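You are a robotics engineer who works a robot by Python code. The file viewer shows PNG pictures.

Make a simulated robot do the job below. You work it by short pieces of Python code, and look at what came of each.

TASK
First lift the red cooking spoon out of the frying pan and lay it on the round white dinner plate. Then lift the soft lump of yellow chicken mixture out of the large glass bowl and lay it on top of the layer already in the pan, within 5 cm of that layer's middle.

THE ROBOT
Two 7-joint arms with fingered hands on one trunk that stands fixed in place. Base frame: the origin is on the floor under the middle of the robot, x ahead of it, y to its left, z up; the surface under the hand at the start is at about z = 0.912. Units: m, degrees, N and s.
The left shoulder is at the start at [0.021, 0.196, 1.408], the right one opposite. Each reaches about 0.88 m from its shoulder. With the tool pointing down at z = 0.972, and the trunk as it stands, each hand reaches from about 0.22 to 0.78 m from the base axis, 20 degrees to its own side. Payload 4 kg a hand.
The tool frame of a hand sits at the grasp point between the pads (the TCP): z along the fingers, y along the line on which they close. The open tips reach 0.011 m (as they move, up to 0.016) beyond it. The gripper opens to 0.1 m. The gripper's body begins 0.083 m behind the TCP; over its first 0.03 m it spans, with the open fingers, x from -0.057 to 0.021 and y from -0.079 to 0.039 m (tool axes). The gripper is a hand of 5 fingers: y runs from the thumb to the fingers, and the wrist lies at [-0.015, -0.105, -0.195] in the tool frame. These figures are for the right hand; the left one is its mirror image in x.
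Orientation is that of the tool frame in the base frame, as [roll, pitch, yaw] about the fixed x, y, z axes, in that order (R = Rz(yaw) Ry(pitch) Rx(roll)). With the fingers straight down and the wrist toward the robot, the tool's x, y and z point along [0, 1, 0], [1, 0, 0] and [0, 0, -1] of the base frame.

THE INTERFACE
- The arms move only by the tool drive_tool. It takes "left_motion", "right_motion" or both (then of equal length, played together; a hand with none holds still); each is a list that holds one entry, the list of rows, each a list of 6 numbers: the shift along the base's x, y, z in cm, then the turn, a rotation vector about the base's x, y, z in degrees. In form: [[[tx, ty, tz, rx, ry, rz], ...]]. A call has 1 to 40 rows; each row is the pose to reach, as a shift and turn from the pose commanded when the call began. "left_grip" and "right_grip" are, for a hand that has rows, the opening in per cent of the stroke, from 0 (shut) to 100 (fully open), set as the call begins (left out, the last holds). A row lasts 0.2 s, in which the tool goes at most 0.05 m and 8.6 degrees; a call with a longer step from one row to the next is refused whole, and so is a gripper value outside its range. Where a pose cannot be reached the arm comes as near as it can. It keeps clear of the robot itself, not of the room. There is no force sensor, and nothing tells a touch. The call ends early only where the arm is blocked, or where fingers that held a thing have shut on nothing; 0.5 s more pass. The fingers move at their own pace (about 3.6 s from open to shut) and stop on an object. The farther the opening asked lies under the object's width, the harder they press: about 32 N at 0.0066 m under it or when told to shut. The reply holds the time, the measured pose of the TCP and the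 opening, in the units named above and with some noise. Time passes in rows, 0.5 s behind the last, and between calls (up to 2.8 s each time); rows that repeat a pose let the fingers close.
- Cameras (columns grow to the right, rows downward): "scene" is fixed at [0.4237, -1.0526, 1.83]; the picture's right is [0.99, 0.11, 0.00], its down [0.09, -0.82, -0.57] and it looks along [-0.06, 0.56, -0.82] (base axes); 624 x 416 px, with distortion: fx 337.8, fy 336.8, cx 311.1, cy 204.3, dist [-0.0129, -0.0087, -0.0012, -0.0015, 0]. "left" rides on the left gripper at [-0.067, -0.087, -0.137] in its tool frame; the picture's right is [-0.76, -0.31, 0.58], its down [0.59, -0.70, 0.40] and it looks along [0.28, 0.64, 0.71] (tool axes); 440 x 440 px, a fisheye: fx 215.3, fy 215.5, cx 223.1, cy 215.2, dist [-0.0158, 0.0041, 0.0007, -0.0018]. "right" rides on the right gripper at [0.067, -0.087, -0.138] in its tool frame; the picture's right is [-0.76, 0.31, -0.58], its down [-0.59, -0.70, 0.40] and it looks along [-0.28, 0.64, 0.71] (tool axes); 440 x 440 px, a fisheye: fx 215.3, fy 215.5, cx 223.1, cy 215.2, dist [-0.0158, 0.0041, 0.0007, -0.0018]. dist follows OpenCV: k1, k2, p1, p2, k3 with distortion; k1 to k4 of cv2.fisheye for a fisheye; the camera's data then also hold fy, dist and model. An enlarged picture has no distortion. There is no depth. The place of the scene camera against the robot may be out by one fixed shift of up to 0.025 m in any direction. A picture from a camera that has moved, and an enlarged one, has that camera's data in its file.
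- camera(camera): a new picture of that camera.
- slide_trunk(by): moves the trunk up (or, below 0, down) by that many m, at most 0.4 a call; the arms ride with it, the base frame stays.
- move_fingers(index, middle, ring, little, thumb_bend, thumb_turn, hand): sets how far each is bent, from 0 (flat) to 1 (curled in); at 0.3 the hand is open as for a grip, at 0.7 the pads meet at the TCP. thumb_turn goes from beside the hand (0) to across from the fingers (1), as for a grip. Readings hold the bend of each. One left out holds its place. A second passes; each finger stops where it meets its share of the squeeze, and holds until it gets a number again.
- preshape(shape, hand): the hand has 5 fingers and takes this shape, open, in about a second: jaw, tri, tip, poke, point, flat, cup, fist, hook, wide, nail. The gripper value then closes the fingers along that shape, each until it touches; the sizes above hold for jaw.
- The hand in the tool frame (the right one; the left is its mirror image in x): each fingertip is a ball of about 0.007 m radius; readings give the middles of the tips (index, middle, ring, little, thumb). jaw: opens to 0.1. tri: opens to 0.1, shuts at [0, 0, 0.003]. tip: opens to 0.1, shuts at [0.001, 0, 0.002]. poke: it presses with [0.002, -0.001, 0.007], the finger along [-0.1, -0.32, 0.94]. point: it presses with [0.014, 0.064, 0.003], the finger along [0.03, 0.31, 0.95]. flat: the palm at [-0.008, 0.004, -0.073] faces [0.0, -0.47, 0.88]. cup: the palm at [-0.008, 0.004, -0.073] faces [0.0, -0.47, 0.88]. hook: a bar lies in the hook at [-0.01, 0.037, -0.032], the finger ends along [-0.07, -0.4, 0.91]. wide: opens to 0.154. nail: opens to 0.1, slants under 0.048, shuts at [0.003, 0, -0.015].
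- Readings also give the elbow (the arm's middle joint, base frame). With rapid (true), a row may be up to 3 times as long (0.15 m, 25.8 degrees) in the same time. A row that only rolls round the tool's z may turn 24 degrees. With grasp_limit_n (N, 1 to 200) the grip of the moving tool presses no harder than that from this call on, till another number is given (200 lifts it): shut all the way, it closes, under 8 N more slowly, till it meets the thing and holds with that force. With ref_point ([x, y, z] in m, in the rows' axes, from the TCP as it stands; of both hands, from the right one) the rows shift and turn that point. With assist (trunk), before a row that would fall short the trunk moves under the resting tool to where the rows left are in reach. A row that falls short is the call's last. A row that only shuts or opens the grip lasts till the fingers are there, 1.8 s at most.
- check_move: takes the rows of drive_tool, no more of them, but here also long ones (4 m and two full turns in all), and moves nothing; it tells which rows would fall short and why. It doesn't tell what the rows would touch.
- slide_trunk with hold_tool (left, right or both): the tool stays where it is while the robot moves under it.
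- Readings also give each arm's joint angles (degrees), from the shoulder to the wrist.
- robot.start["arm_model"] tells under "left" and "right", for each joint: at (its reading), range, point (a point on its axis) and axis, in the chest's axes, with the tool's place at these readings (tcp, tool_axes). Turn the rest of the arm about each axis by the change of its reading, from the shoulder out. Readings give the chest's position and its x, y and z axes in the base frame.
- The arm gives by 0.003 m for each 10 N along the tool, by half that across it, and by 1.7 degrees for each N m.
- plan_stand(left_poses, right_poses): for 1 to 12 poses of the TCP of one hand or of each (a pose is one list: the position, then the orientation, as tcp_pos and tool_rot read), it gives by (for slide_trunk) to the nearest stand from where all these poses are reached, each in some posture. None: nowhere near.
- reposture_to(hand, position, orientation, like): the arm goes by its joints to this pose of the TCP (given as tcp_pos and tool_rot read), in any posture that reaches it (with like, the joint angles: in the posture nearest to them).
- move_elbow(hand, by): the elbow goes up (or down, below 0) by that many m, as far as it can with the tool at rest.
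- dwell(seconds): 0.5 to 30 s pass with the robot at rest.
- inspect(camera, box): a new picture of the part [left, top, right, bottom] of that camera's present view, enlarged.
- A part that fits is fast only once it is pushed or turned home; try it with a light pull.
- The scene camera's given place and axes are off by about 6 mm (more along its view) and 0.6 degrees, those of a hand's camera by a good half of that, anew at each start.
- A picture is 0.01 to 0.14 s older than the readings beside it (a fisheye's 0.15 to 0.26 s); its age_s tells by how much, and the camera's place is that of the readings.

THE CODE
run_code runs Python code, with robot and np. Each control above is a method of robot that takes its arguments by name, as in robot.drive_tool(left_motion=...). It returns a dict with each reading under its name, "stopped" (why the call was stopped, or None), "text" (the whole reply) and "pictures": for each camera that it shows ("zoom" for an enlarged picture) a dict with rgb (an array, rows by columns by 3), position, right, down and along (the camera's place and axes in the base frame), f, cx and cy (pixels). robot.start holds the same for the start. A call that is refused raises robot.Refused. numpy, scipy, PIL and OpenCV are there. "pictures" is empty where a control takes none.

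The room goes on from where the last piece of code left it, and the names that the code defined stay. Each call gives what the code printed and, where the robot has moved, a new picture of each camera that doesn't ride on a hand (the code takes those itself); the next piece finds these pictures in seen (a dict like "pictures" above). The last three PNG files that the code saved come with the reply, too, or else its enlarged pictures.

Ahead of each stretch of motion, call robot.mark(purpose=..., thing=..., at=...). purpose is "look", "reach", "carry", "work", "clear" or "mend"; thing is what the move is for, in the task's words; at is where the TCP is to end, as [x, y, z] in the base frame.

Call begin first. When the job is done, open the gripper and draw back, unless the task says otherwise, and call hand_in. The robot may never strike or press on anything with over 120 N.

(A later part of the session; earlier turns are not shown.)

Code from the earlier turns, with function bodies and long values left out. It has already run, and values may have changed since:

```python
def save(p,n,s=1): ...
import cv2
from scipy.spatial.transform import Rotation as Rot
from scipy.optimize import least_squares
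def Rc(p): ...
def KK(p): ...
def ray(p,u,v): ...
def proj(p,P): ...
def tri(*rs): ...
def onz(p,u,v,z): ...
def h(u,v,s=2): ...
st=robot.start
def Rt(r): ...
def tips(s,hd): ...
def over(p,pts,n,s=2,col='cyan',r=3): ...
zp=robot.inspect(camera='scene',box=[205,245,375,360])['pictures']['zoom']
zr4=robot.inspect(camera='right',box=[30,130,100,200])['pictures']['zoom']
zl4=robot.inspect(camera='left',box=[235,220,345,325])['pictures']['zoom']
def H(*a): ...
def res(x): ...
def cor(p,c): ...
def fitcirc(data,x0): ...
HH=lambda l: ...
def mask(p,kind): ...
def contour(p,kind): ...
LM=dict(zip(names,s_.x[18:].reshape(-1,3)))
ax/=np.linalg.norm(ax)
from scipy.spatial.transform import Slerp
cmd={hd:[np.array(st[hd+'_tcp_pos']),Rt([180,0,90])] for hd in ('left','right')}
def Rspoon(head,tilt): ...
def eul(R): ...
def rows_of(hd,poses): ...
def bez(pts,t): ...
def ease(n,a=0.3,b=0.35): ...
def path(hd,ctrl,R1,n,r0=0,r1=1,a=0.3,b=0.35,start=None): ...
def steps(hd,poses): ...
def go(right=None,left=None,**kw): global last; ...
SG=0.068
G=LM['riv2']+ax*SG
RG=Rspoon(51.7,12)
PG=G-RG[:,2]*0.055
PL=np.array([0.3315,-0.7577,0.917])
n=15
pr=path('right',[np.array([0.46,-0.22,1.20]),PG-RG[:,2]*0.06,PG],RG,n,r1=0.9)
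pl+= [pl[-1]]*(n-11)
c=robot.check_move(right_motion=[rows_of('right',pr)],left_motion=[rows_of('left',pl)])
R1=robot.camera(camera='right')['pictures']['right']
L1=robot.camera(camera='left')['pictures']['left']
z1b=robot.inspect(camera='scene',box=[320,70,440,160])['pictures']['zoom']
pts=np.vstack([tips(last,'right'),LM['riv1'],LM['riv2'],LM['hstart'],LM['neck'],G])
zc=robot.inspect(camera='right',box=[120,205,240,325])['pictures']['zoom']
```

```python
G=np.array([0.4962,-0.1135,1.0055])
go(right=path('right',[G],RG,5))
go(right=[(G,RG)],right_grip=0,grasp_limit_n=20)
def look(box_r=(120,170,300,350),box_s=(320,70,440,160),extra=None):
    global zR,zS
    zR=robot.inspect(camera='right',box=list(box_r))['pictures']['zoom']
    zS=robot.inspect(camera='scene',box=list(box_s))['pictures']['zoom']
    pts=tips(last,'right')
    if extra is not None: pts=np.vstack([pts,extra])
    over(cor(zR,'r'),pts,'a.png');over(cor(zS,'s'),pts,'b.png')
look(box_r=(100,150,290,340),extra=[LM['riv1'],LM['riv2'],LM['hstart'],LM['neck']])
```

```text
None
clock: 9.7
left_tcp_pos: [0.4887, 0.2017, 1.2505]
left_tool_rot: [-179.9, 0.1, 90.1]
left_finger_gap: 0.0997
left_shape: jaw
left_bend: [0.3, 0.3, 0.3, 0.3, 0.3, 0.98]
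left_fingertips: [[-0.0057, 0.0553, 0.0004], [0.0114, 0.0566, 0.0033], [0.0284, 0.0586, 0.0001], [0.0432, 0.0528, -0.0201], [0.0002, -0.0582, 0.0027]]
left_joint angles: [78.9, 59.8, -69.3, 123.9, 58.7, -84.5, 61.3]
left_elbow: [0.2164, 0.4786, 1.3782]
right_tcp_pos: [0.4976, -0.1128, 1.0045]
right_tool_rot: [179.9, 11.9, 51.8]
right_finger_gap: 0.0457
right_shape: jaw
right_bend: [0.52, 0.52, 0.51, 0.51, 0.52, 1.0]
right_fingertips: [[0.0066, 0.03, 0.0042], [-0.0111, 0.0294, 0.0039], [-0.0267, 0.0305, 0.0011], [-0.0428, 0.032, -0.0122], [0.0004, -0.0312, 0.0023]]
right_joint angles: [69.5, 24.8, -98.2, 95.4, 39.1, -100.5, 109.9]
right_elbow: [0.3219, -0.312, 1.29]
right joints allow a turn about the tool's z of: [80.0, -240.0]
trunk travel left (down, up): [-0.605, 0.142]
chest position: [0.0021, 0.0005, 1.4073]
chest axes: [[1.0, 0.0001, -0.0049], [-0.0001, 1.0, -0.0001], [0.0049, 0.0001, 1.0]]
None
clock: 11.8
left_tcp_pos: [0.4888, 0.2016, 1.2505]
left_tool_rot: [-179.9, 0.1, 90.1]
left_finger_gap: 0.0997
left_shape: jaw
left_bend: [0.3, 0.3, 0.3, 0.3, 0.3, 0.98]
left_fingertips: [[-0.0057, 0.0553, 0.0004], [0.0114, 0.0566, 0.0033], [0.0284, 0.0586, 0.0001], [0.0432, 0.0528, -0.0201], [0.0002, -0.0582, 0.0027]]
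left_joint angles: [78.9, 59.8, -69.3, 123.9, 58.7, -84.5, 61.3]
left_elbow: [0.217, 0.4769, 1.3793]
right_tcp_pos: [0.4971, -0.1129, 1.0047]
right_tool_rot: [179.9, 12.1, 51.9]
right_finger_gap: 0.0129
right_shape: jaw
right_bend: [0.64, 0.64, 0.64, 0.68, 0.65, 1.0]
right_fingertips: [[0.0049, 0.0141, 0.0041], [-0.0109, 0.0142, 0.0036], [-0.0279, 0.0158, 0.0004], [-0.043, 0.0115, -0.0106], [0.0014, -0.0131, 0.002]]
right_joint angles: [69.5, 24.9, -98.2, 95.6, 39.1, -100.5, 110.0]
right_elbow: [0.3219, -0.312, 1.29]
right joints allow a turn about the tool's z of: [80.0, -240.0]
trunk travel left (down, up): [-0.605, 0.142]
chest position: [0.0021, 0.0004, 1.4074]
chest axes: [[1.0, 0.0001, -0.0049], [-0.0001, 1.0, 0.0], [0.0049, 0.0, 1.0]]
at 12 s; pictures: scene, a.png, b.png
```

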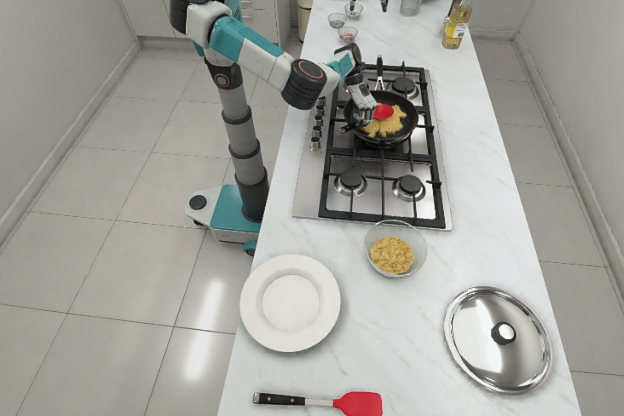

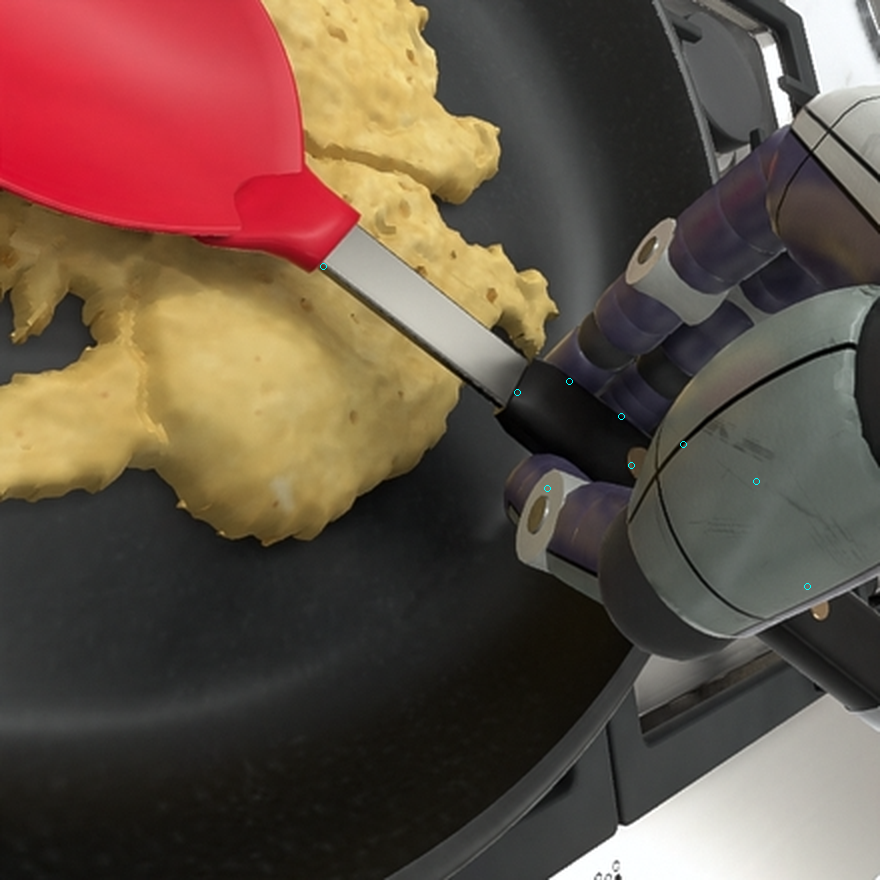

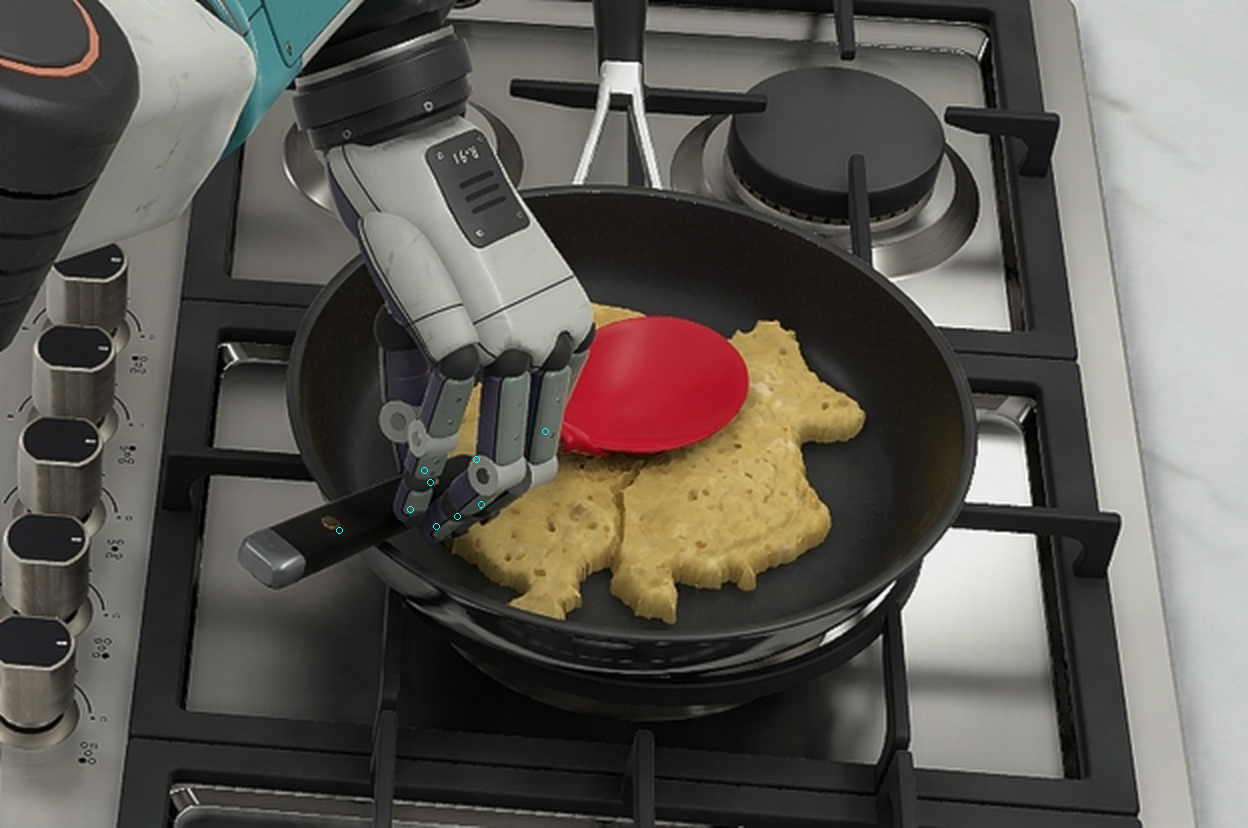

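```python
zR_grip=zR
HEAD=45
d=np.array([np.cos(np.radians(HEAD-2.5)),np.sin(np.radians(HEAD-2.5)),0])
Pp=PL-d*0.06;Pp[2]=0.937
robot.mark(purpose='carry',thing='red cooking spoon',at=[float(v) for v in Pp])
UP=G+np.array([-0.004,-0.008,0.07])
go(right=path('right',[G+[0,0,0.04],UP],RG,6,a=0.45,b=0.25))
look(box_r=(100,150,290,340),box_s=(320,60,440,160))
save(zR_grip,'c.png',2)
```

```text
None
clock: 13.5
left_tcp_pos: [0.4889, 0.2017, 1.2505]
left_tool_rot: [-179.9, 0.1, 90.1]
left_finger_gap: 0.0997
left_shape: jaw
left_bend: [0.3, 0.3, 0.3, 0.3, 0.3, 0.98]
left_fingertips: [[-0.0057, 0.0553, 0.0004], [0.0114, 0.0566, 0.0033], [0.0284, 0.0586, 0.0001], [0.0432, 0.0528, -0.0201], [0.0002, -0.0582, 0.0027]]
left_joint angles: [78.9, 59.8, -69.3, 123.9, 58.7, -84.5, 61.2]
left_elbow: [0.217, 0.4769, 1.3793]
right_tcp_pos: [0.4932, -0.1202, 1.0763]
right_tool_rot: [179.9, 12.0, 51.7]
right_finger_gap: 0.0109
right_shape: jaw
right_bend: [0.64, 0.65, 0.64, 0.68, 0.65, 1.0]
right_fingertips: [[0.0049, 0.0141, 0.0041], [-0.0103, 0.0134, 0.0041], [-0.0284, 0.0148, 0.0009], [-0.043, 0.0115, -0.0106], [0.0013, -0.0134, 0.0029]]
right_joint angles: [75.1, 28.5, -94.5, 103.8, 44.3, -107.1, 108.7]
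right_elbow: [0.3257, -0.332, 1.3214]
right joints allow a turn about the tool's z of: [80.0, -250.0]
trunk travel left (down, up): [-0.605, 0.142]
chest position: [0.0022, 0.0005, 1.4071]
chest axes: [[1.0, 0.0001, -0.005], [-0.0001, 1.0, -0.0001], [0.005, 0.0001, 1.0]]
at 13 s; pictures: scene, a.png, b.png, c.png
```

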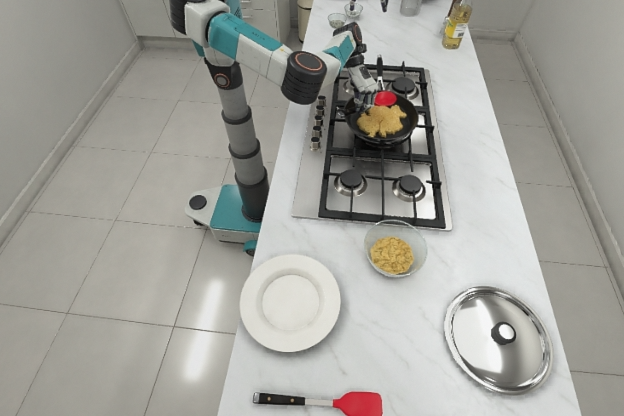

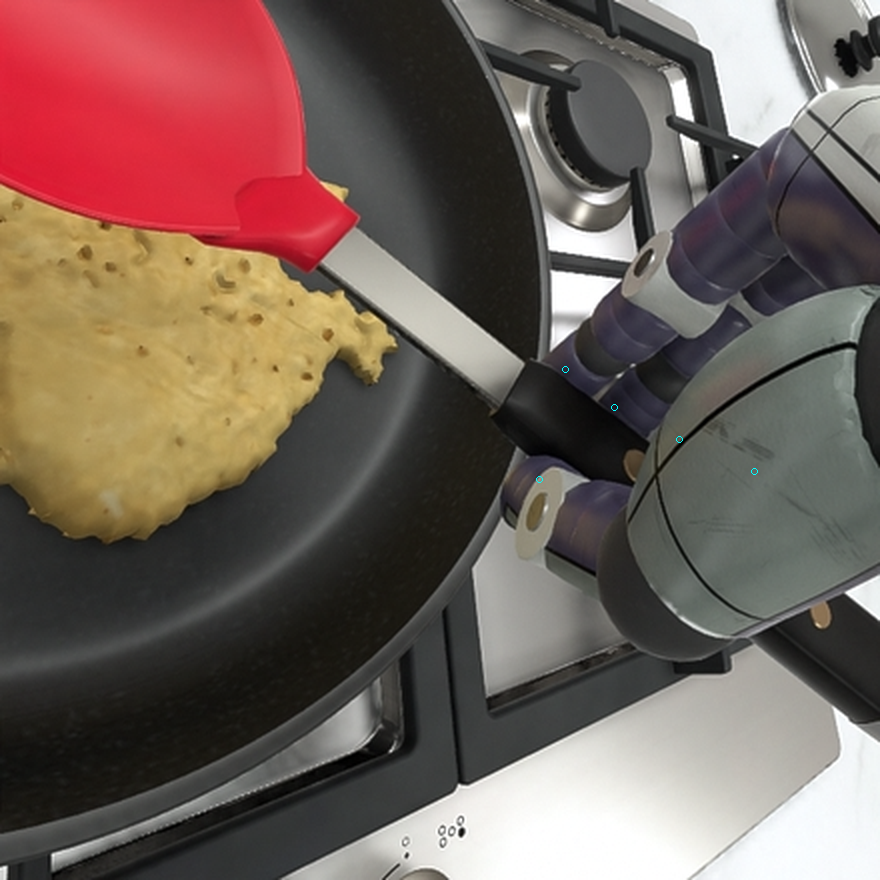

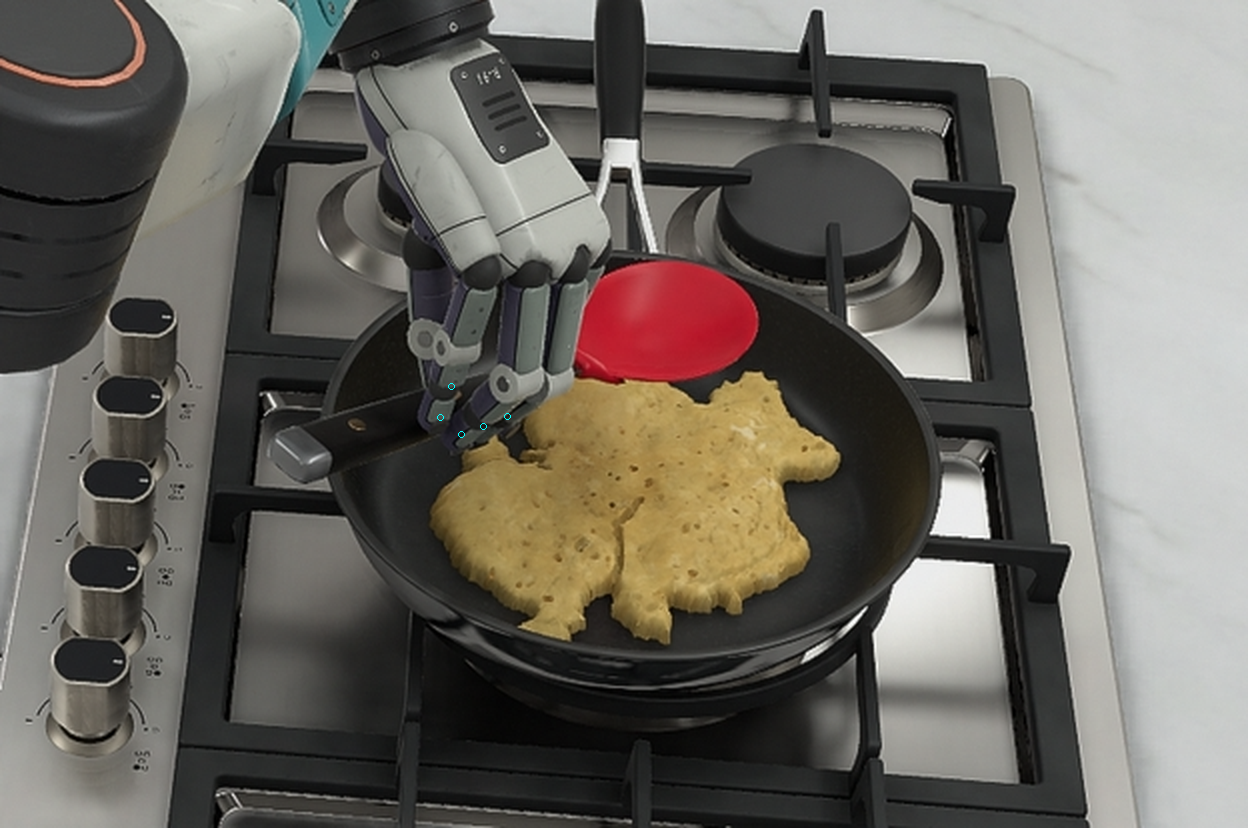

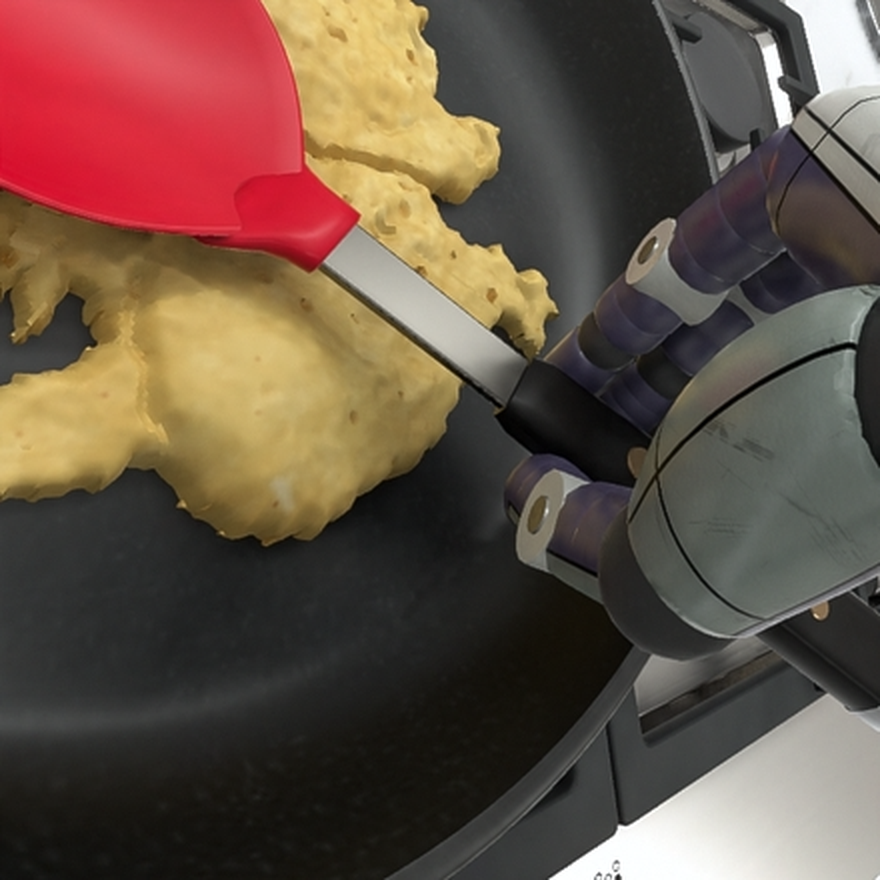

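```python
R2=robot.camera(camera='right')['pictures']['right']
L2=robot.inspect(camera='left',box=[320,120,440,250])['pictures']['zoom']
save(R2,'a.png',2);save(L2,'b.png',2)
from scipy.spatial import cKDTree
# spoon model in the pose it had in the pan
M={}
M['neckL']=tri(ray(cor(zl4,'l'),*h(449,461)),ray(cor(zr4,'r'),*h(396,252)),ray(cor(zc,'r'),*h(183,231)))
M['neckR']=tri(ray(cor(zl4,'l'),*h(455,413)),ray(cor(zr4,'r'),*h(456,261)),ray(cor(zc,'r'),*h(229,167)))
M['hsL']=tri(ray(cor(zl4,'l'),*h(623,487)),ray(cor(zr4,'r'),*h(419,348)),ray(cor(zc,'r'),*h(440,393)))
M['hsR']=tri(ray(cor(zl4,'l'),*h(627,436)),ray(cor(zr4,'r'),*h(481,351)),ray(cor(zc,'r'),*h(477,326)))
print(M)
M={k:v[0] for k,v in M.items()};M['riv1']=LM['riv1'];M['riv2']=LM['riv2']
rim=np.array([onz(cor(zl4,'l'),*uv,0.986) for uv in contour(zl4,'red')]);rim=rim[((rim-LM['riv2'])@ax)>0.17][::8]
def spoonfit(ob,sil,x0):
    def T(x,P): return Rot.from_rotvec(x[3:]).apply(np.atleast_2d(P)-G)+x[:3]
    trees=[(p,cKDTree(contour(p,'red'))) for p in sil]
    def r(x):
        o=[]
        for p,k,uv in ob:
            a,dd=ray(p,*uv);o+=list(np.cross(T(x,M[k])[0]-a,dd)*1000)
        for p,t in trees:
            Q=T(x,rim);o+=list(t.query(proj(p,Q))[0]/p['f']*np.linalg.norm(Q[0]-p['position'])*1000*0.5)
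        return o
    s=least_squares(r,x0,loss='soft_l1',diff_step=None);return s.x,s.cost
zRc=cor(zR,'r');zSc=cor(zS,'s')
x,cst=spoonfit([(zRc,'neckL',h(321,263)),(zRc,'neckR',h(357,227)),(zRc,'hsL',h(497,406)),(zRc,'hsR',h(525,363)),(zRc,'riv1',h(634,465)),(zRc,'riv2',h(820,612)),(zSc,'riv2',h(357,424))],[zSc,cor(R2,'r')],np.r_[UP,0,0,-.04])
print(x[:3]-UP,cst,'roll',np.degrees(x[3:]@RG[:,0]),'pitch',np.degrees(x[3:]@RG[:,1]),'yaw',np.degrees(x[3:]@RG[:,2]))
xs=x
P=np.array([onz(zSc,*uv,0.970) for uv in contour(zS,'y')]);m=cv2.moments((P[:,:2]*1000).astype(np.float32));print('layer',m['m10']/m['m00'],m['m01']/m['m00'],(P.min(0)+P.max(0))/2,P.max(0)-P.min(0))
```

```text
{'neckL': (array([ 0.531 , -0.0593,  0.9924]), [0.0008, 0.0004, 0.0007]), 'neckR': (array([ 0.541 , -0.0673,  0.9914]), [0.0007, 0.0004, 0.0007]), 'hsL': (array([ 0.5035, -0.0936,  1.0031]), [0.0001, 0.0005, 0.0004]), 'hsR': (array([ 0.5132, -0.1014,  1.0035]), [0.0003, 0.0001, 0.0004])}
[-0.0021  0.0002  0.0019] 8.329595402206648 roll 3.697092022721057 pitch -1.743226240291409 yaw 5.8757516947596224
layer 577.363780442565 -52.71016666868385 [ 0.5772 -0.0524  0.97  ] [0.1856 0.1892 0.    ]
at 13 s; pictures: a.png, b.png
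```

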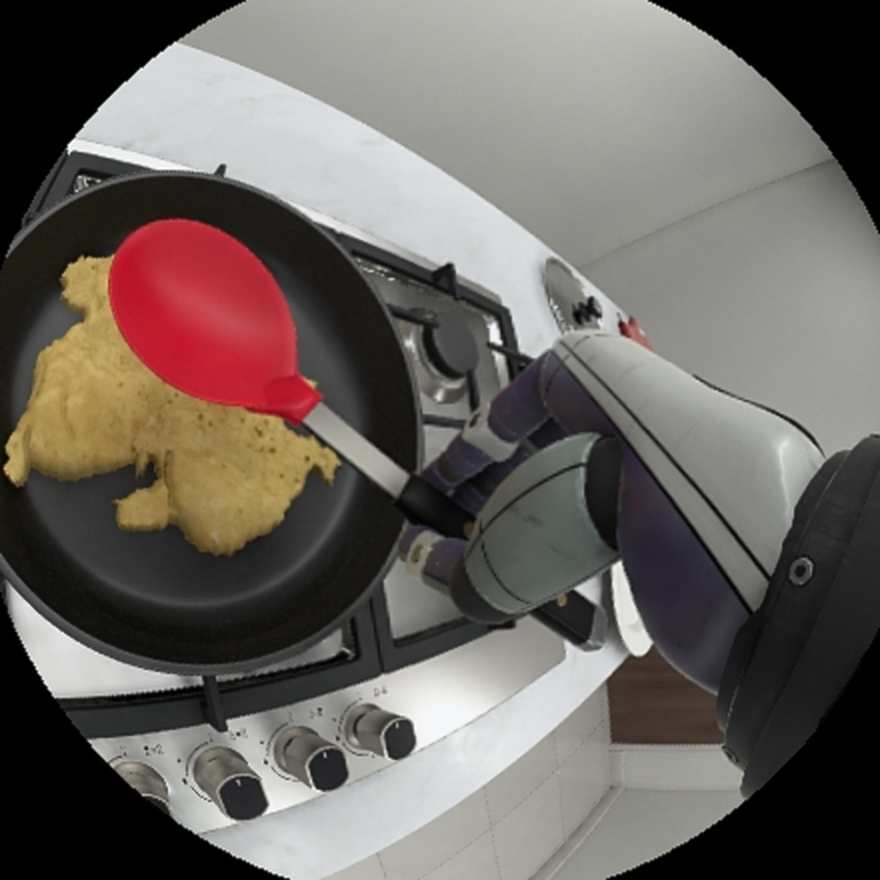

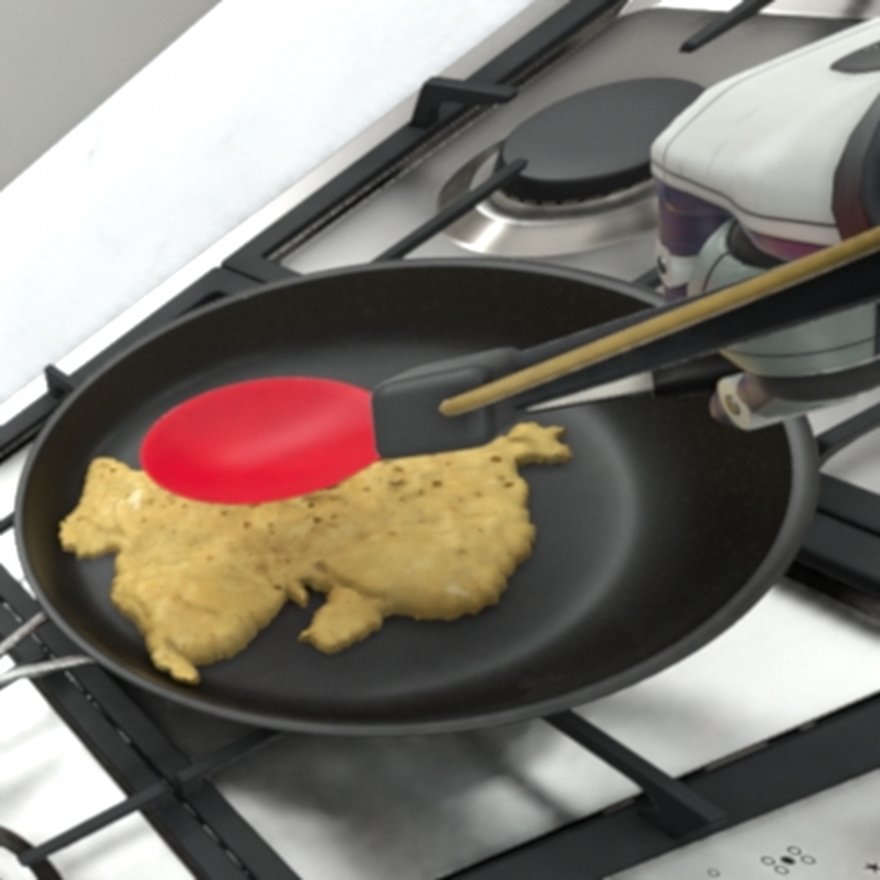

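```python
zS_layer,zR_layer,R2_layer,L2_layer=zS,zR,R2,L2
HEAD=51.7
d=np.array([np.cos(np.radians(HEAD-5.9)),np.sin(np.radians(HEAD-5.9)),0])
Pp=PL-d*0.065;Pp[2]=0.938
Rp=Rspoon(HEAD,5.6)
AP=Pp+[0,0,0.025]
pr=path('right',[np.array([0.47,-0.20,1.10]),np.array([0.30,-0.76,1.09]),AP+[0,0,0.05],AP],Rp,22,r0=0.1,r1=0.85)
print(steps('right',pr))
c=robot.check_move(right_motion=[rows_of('right',pr+[(Pp,Rp)])]);print(c['text'])
assert c['text'].startswith('every row')
robot.mark(purpose='carry',thing='red cooking spoon',at=[float(v) for v in Pp])
go(right=pr)
look(box_r=(100,150,290,340),box_s=(205,245,375,375))
R3=robot.camera(camera='right')['pictures']['right']
th=np.radians(np.arange(0,360,10))
def circ(c,r,z): return np.c_[c[0]+r*np.cos(th),c[1]+r*np.sin(th),np.full(len(th),z)]
over(cor(R3,'r'),np.vstack([circ(PL,.136,.935),circ(PL,.0787,.917)]),'c.png')
```

```text
(np.float64(0.04473094687451776), np.float64(0.5072487135875253))
every row is in reach
right fingertips at the last pose, as now bent (base frame): [[0.302, -0.808, 0.933], [0.29, -0.821, 0.935], [0.282, -0.835, 0.941], [0.27, -0.843, 0.953], [0.277, -0.795, 0.935]]
None
clock: 18.3
left_tcp_pos: [0.4888, 0.2012, 1.2506]
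left_tool_rot: [-179.9, 0.1, 90.1]
left_finger_gap: 0.0997
left_shape: jaw
left_bend: [0.3, 0.3, 0.3, 0.3, 0.3, 0.98]
left_fingertips: [[-0.0057, 0.0553, 0.0004], [0.0114, 0.0566, 0.0033], [0.0284, 0.0586, 0.0001], [0.0432, 0.0528, -0.0201], [0.0002, -0.0582, 0.0027]]
left_joint angles: [78.6, 59.8, -69.1, 123.9, 58.6, -84.5, 61.2]
left_elbow: [0.217, 0.4769, 1.3793]
right_tcp_pos: [0.2873, -0.8042, 0.9606]
right_tool_rot: [-179.8, 5.8, 51.7]
right_finger_gap: 0.0127
right_shape: jaw
right_bend: [0.66, 0.65, 0.65, 0.68, 0.65, 1.0]
right_fingertips: [[0.0062, 0.0136, 0.0029], [-0.0103, 0.0134, 0.0041], [-0.0274, 0.015, -0.0002], [-0.043, 0.0115, -0.0106], [0.0012, -0.0137, 0.0026]]
right_joint angles: [48.5, 83.9, -104.4, 50.3, 142.3, -10.1, -24.2]
right_elbow: [0.0643, -0.5343, 1.3582]
right joints allow a turn about the tool's z of: [0.0, 0.0]
trunk travel left (down, up): [-0.605, 0.142]
chest position: [0.0019, -0.0005, 1.4079]
chest axes: [[1.0, 0.0001, -0.0049], [-0.0001, 1.0, 0.0003], [0.0049, -0.0003, 1.0]]
at 18 s; pictures: scene, a.png, b.png, c.png
```

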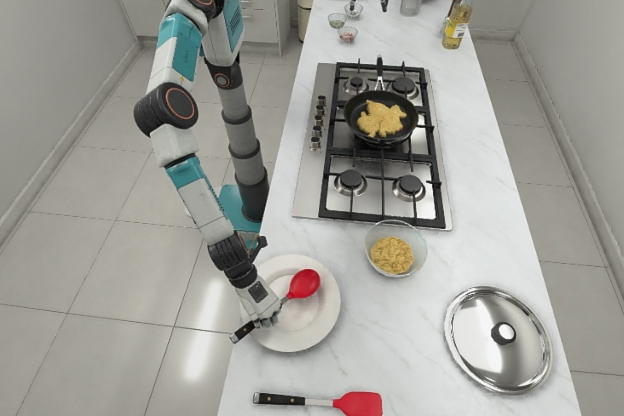

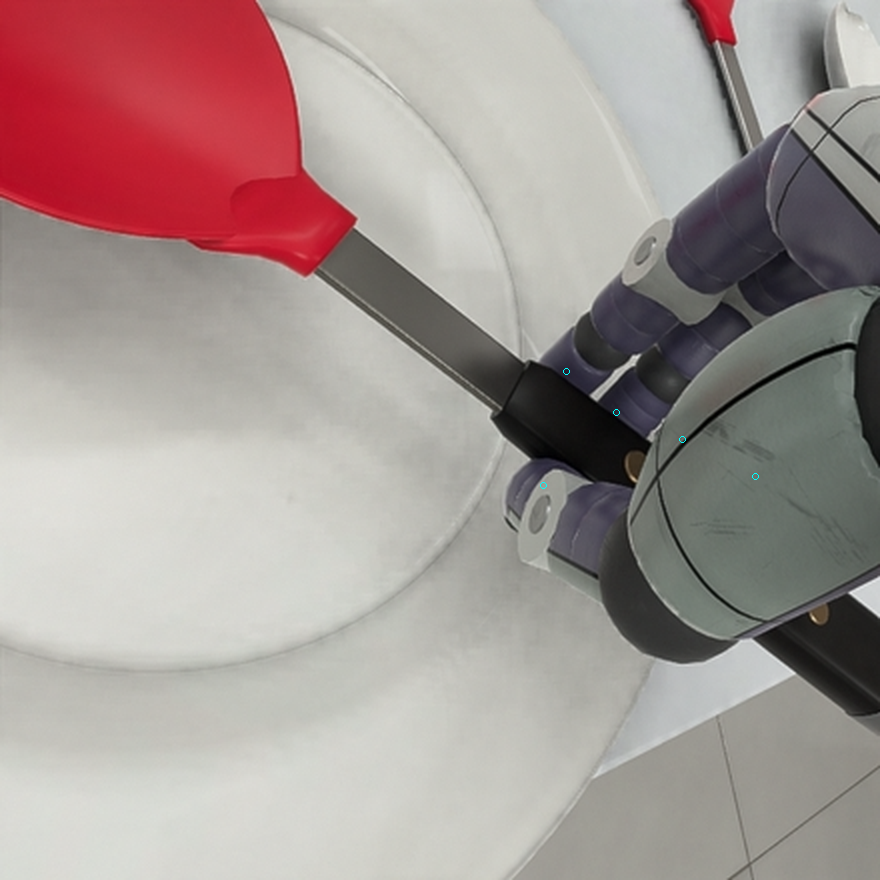

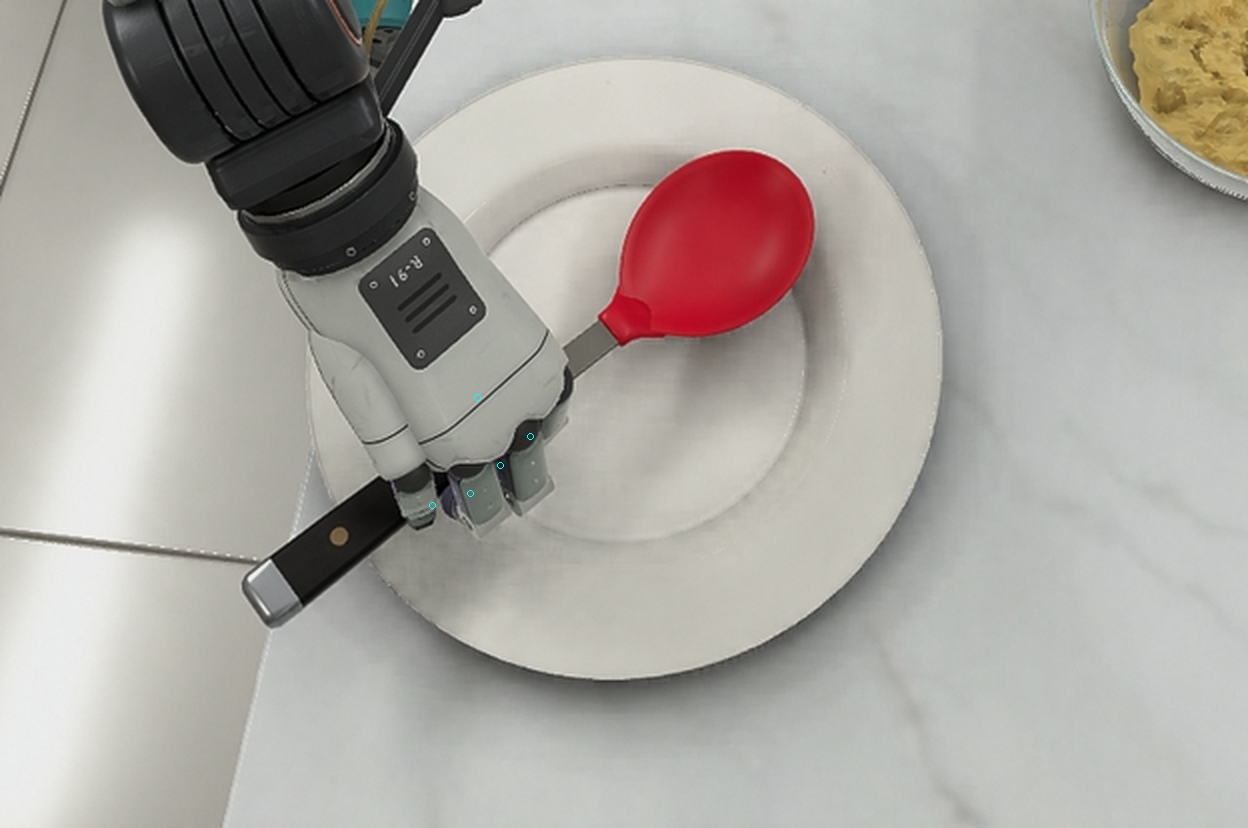

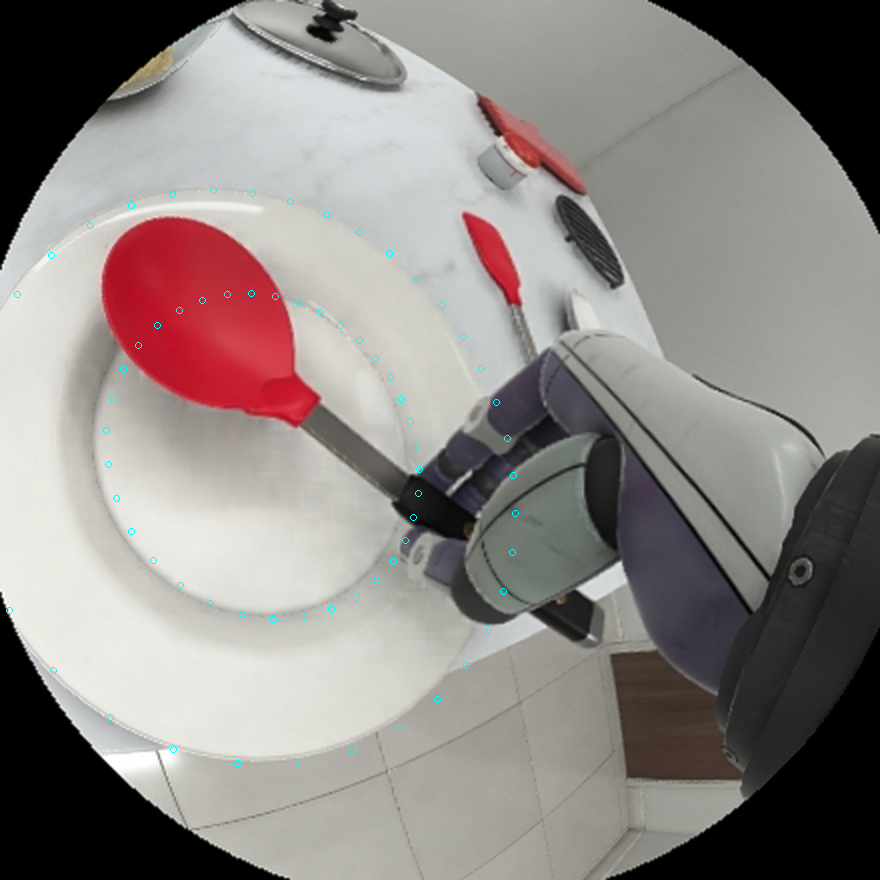

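```python
R3c=cor(R3,'r')
print(R3['position'],np.array(last['right_tcp_pos'])+Rt(last['right_tool_rot'])@[0.067,-0.087,-0.138])
rimpx=HH([(215,187),(90,222),(15,290),(326,217),(412,287),(460,342),(455,662),(380,730),(260,760),(170,750),(50,675),(8,618)])
flpx=HH([(94,445),(105,380),(290,296),(370,352),(405,440),(385,552),(330,600),(260,615),(180,597),(115,527)])
print(fitcirc([(cor(zp,'s'),HH([(640,64),(984,400),(610,769),(264,425),(343,205),(900,632),(880,160),(360,675)])),(R3c,rimpx)],[.33,-.76,.94,.14]))
print(fitcirc([(cor(zp,'s'),HH([(635,209),(833,402),(622,615),(422,415)])),(R3c,flpx)],[.33,-.76,.92,.08]))
for px,r_,z in ((rimpx,.136,.935),(flpx,.0785,.917)):
    s=least_squares(lambda x:[np.hypot(*(onz(R3c,*uv,x[2])[:2]-x[:2]))-r_ for uv in px],[.33,-.76,z]);print(s.x,np.abs(s.fun).max())
zRc=cor(zR,'r');zSc=cor(zS,'s')
print('riv2',tri(ray(zRc,*h(818,610)),ray(zSc,*h(338,536))))
print('neckL',tri(ray(zRc,*h(317,267)),ray(zSc,*h(600,320))),'neckR',tri(ray(zRc,*h(354,228)),ray(zSc,*h(618,344))))
print(M)
```

```text
[ 0.2701 -0.6889  1.0912] [ 0.2694 -0.6873  1.0914]
(array([ 0.3326, -0.7545,  0.9307,  0.1371]), np.float64(0.004720666733415008))
(array([ 0.3341, -0.7538,  0.9138,  0.0802]), np.float64(0.003607370833048254))
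[ 0.3336 -0.752   0.9318] 0.004126181371553739
[ 0.3339 -0.7509  0.9186] 0.0021635541553610416
riv2 (array([ 0.2365, -0.859 ,  0.9728]), [0.0011, 0.0011])
neckL (array([ 0.3235, -0.7539,  0.9527]), [0.0022, 0.0022]) neckR (array([ 0.3327, -0.763 ,  0.9522]), [0.0024, 0.0024])
{'neckL': array([ 0.531 , -0.0593,  0.9924]), 'neckR': array([ 0.541 , -0.0673,  0.9914]), 'hsL': array([ 0.5035, -0.0936,  1.0031]), 'hsR': array([ 0.5132, -0.1014,  1.0035]), 'riv1': array([ 0.4896, -0.1215,  1.0118]), 'riv2': array([ 0.4551, -0.1654,  1.0238])}
at 18 s; pictures: none, as the robot has not moved
```

```python
Pp=Pp+np.array([0.002,0.004,0]);Pp[2]=0.939
Rp=Rspoon(HEAD,4.9)
robot.mark(purpose='carry',thing='red cooking spoon',at=[float(v) for v in Pp])
go(right=path('right',[Pp],Rp,4,a=0.25,b=0.6))
look(box_r=(100,150,290,340),box_s=(205,245,375,375))
zb1=robot.inspect(camera='right',box=[45,0,125,60])['pictures']['zoom'];save(zb1,'c.png',2)
```

```text
None
clock: 19.4
left_tcp_pos: [0.4887, 0.2012, 1.2506]
left_tool_rot: [-179.9, 0.1, 90.1]
left_finger_gap: 0.0997
left_shape: jaw
left_bend: [0.3, 0.3, 0.3, 0.3, 0.3, 0.98]
left_fingertips: [[-0.0057, 0.0553, 0.0004], [0.0114, 0.0566, 0.0033], [0.0284, 0.0586, 0.0001], [0.0432, 0.0528, -0.0201], [0.0002, -0.0582, 0.0027]]
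left_joint angles: [78.6, 59.8, -69.1, 123.9, 58.6, -84.5, 61.2]
left_elbow: [0.217, 0.4769, 1.3793]
right_tcp_pos: [0.2879, -0.8008, 0.9387]
right_tool_rot: [-179.7, 5.0, 51.6]
right_finger_gap: 0.0131
right_shape: jaw
right_bend: [0.66, 0.65, 0.65, 0.68, 0.64, 1.0]
right_fingertips: [[0.0071, 0.0147, 0.0027], [-0.0097, 0.0126, 0.0048], [-0.0274, 0.015, -0.0002], [-0.043, 0.0115, -0.0106], [0.0012, -0.0137, 0.0026]]
right_joint angles: [39.2, 80.4, -96.3, 45.9, 153.1, -10.4, -34.2]
right_elbow: [0.0755, -0.5301, 1.3354]
right joints allow a turn about the tool's z of: [0.0, 0.0]
trunk travel left (down, up): [-0.605, 0.142]
chest position: [0.0018, -0.0004, 1.4079]
chest axes: [[1.0, 0.0001, -0.0048], [-0.0001, 1.0, 0.0002], [0.0048, -0.0002, 1.0]]
at 19 s; pictures: scene, a.png, b.png, c.png
```

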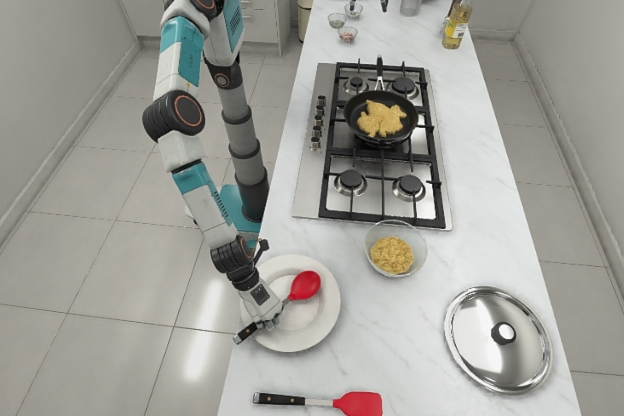

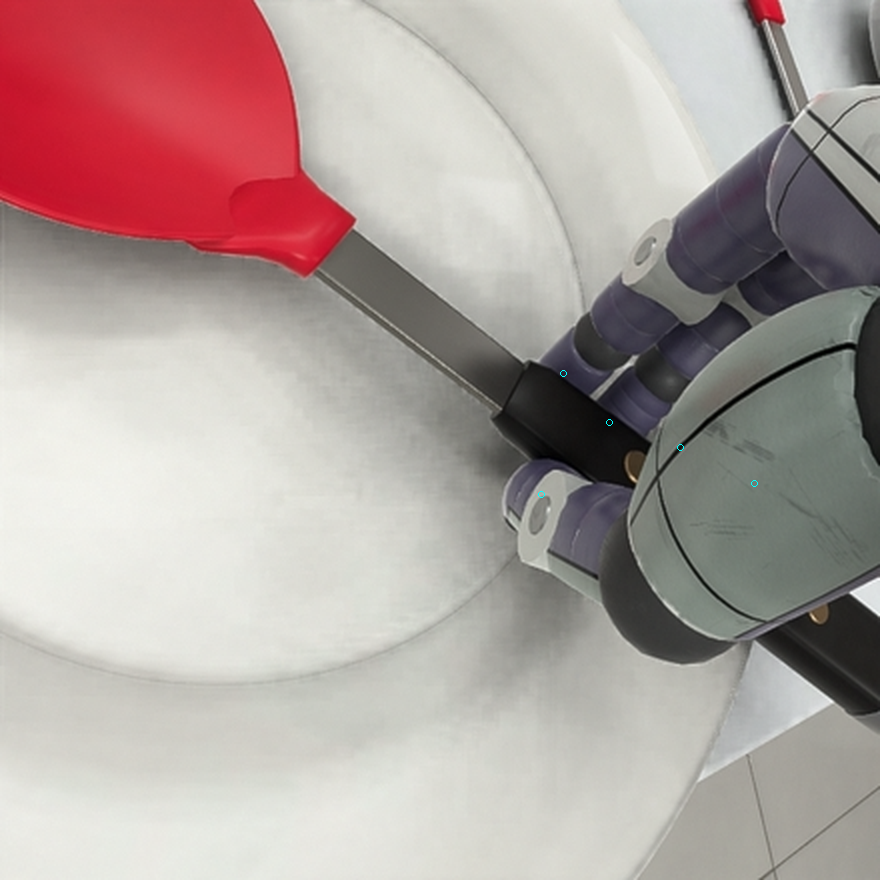

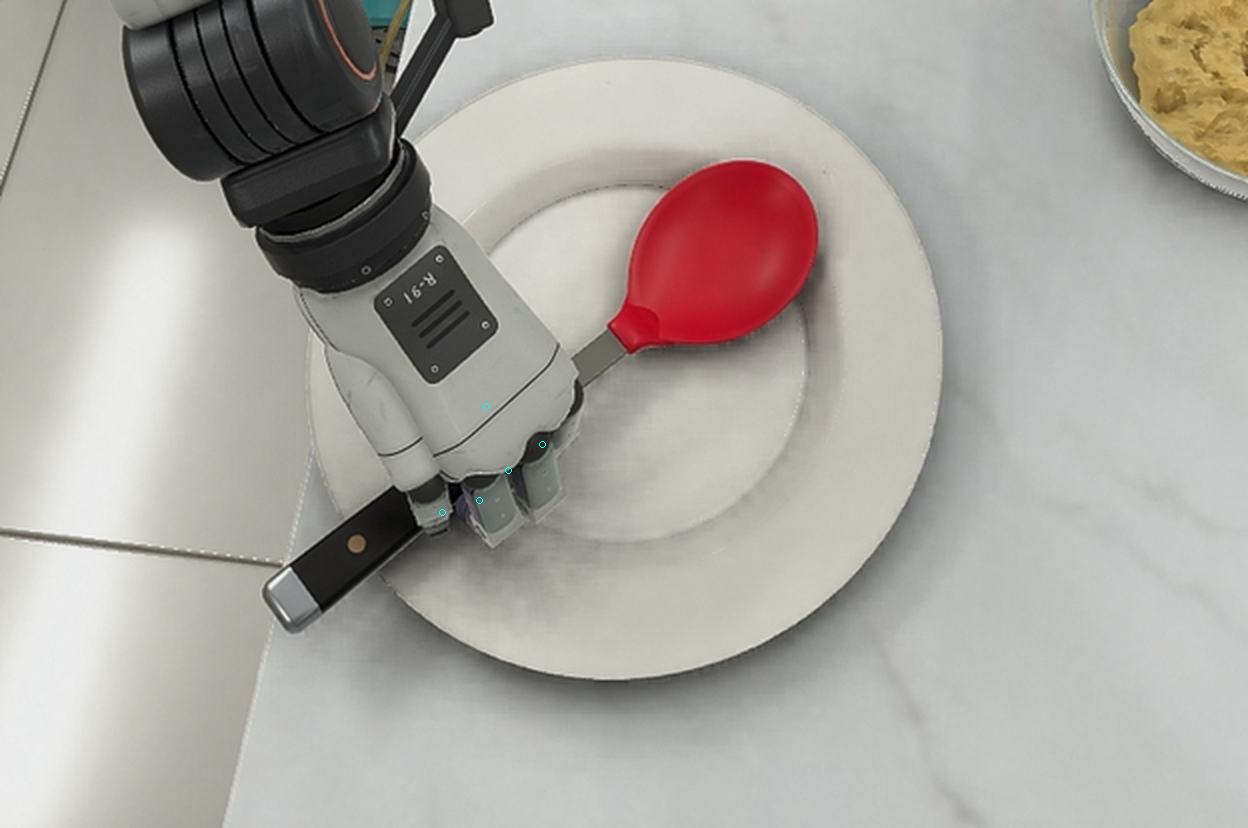

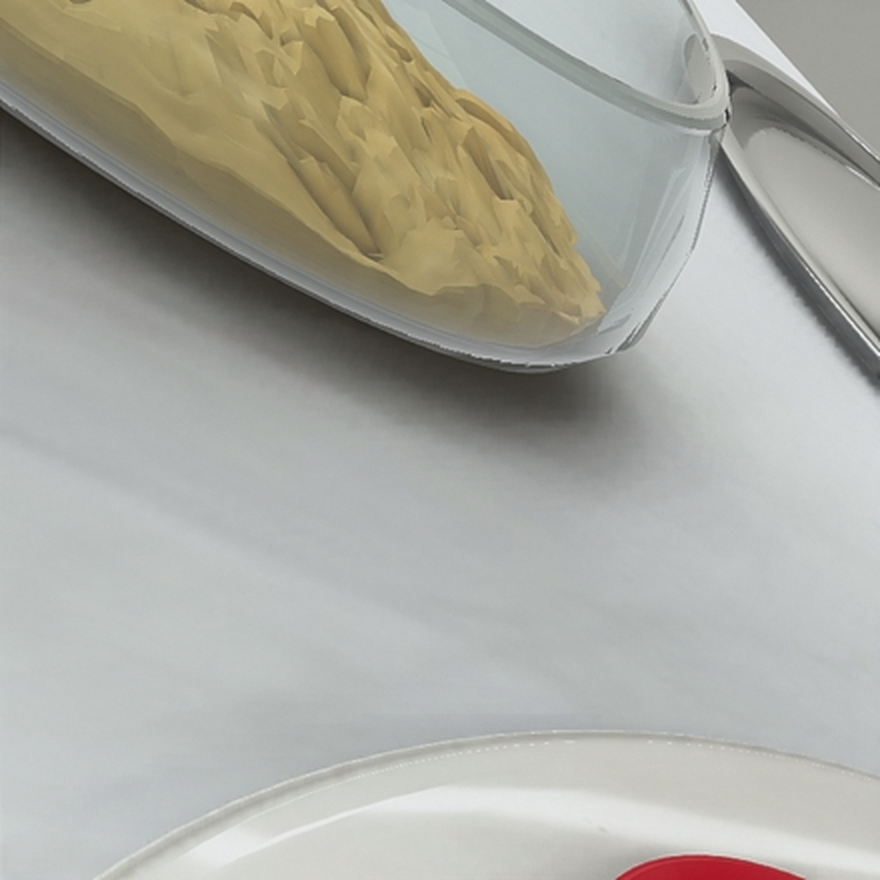

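```python
zb2=robot.inspect(camera='right',box=[35,5,115,75])['pictures']['zoom'];save(zb2,'a.png',2)
zb3=robot.inspect(camera='right',box=[40,10,95,50])['pictures']['zoom'];save(zb3,'b.png',2)
for p in (zb1,zb2,zb3): print(p['f'],p['cx'],p['cy'])
zRc=cor(zR,'r');zSc=cor(zS,'s')
print('riv2',tri(ray(zRc,*h(818,610)),ray(zSc,*h(357,544))))
print('neckL',tri(ray(zRc,*h(317,268)),ray(zSc,*h(609,328))))
```

```text
288.9 619.3 619.3
297.8 638.5 638.5
358.9 769.6 769.6
riv2 (array([ 0.2391, -0.8561,  0.9505]), [0.0004, 0.0004])
neckL (array([ 0.3255, -0.7504,  0.9335]), [0.0021, 0.0021])
at 19 s; pictures: a.png, b.png
```

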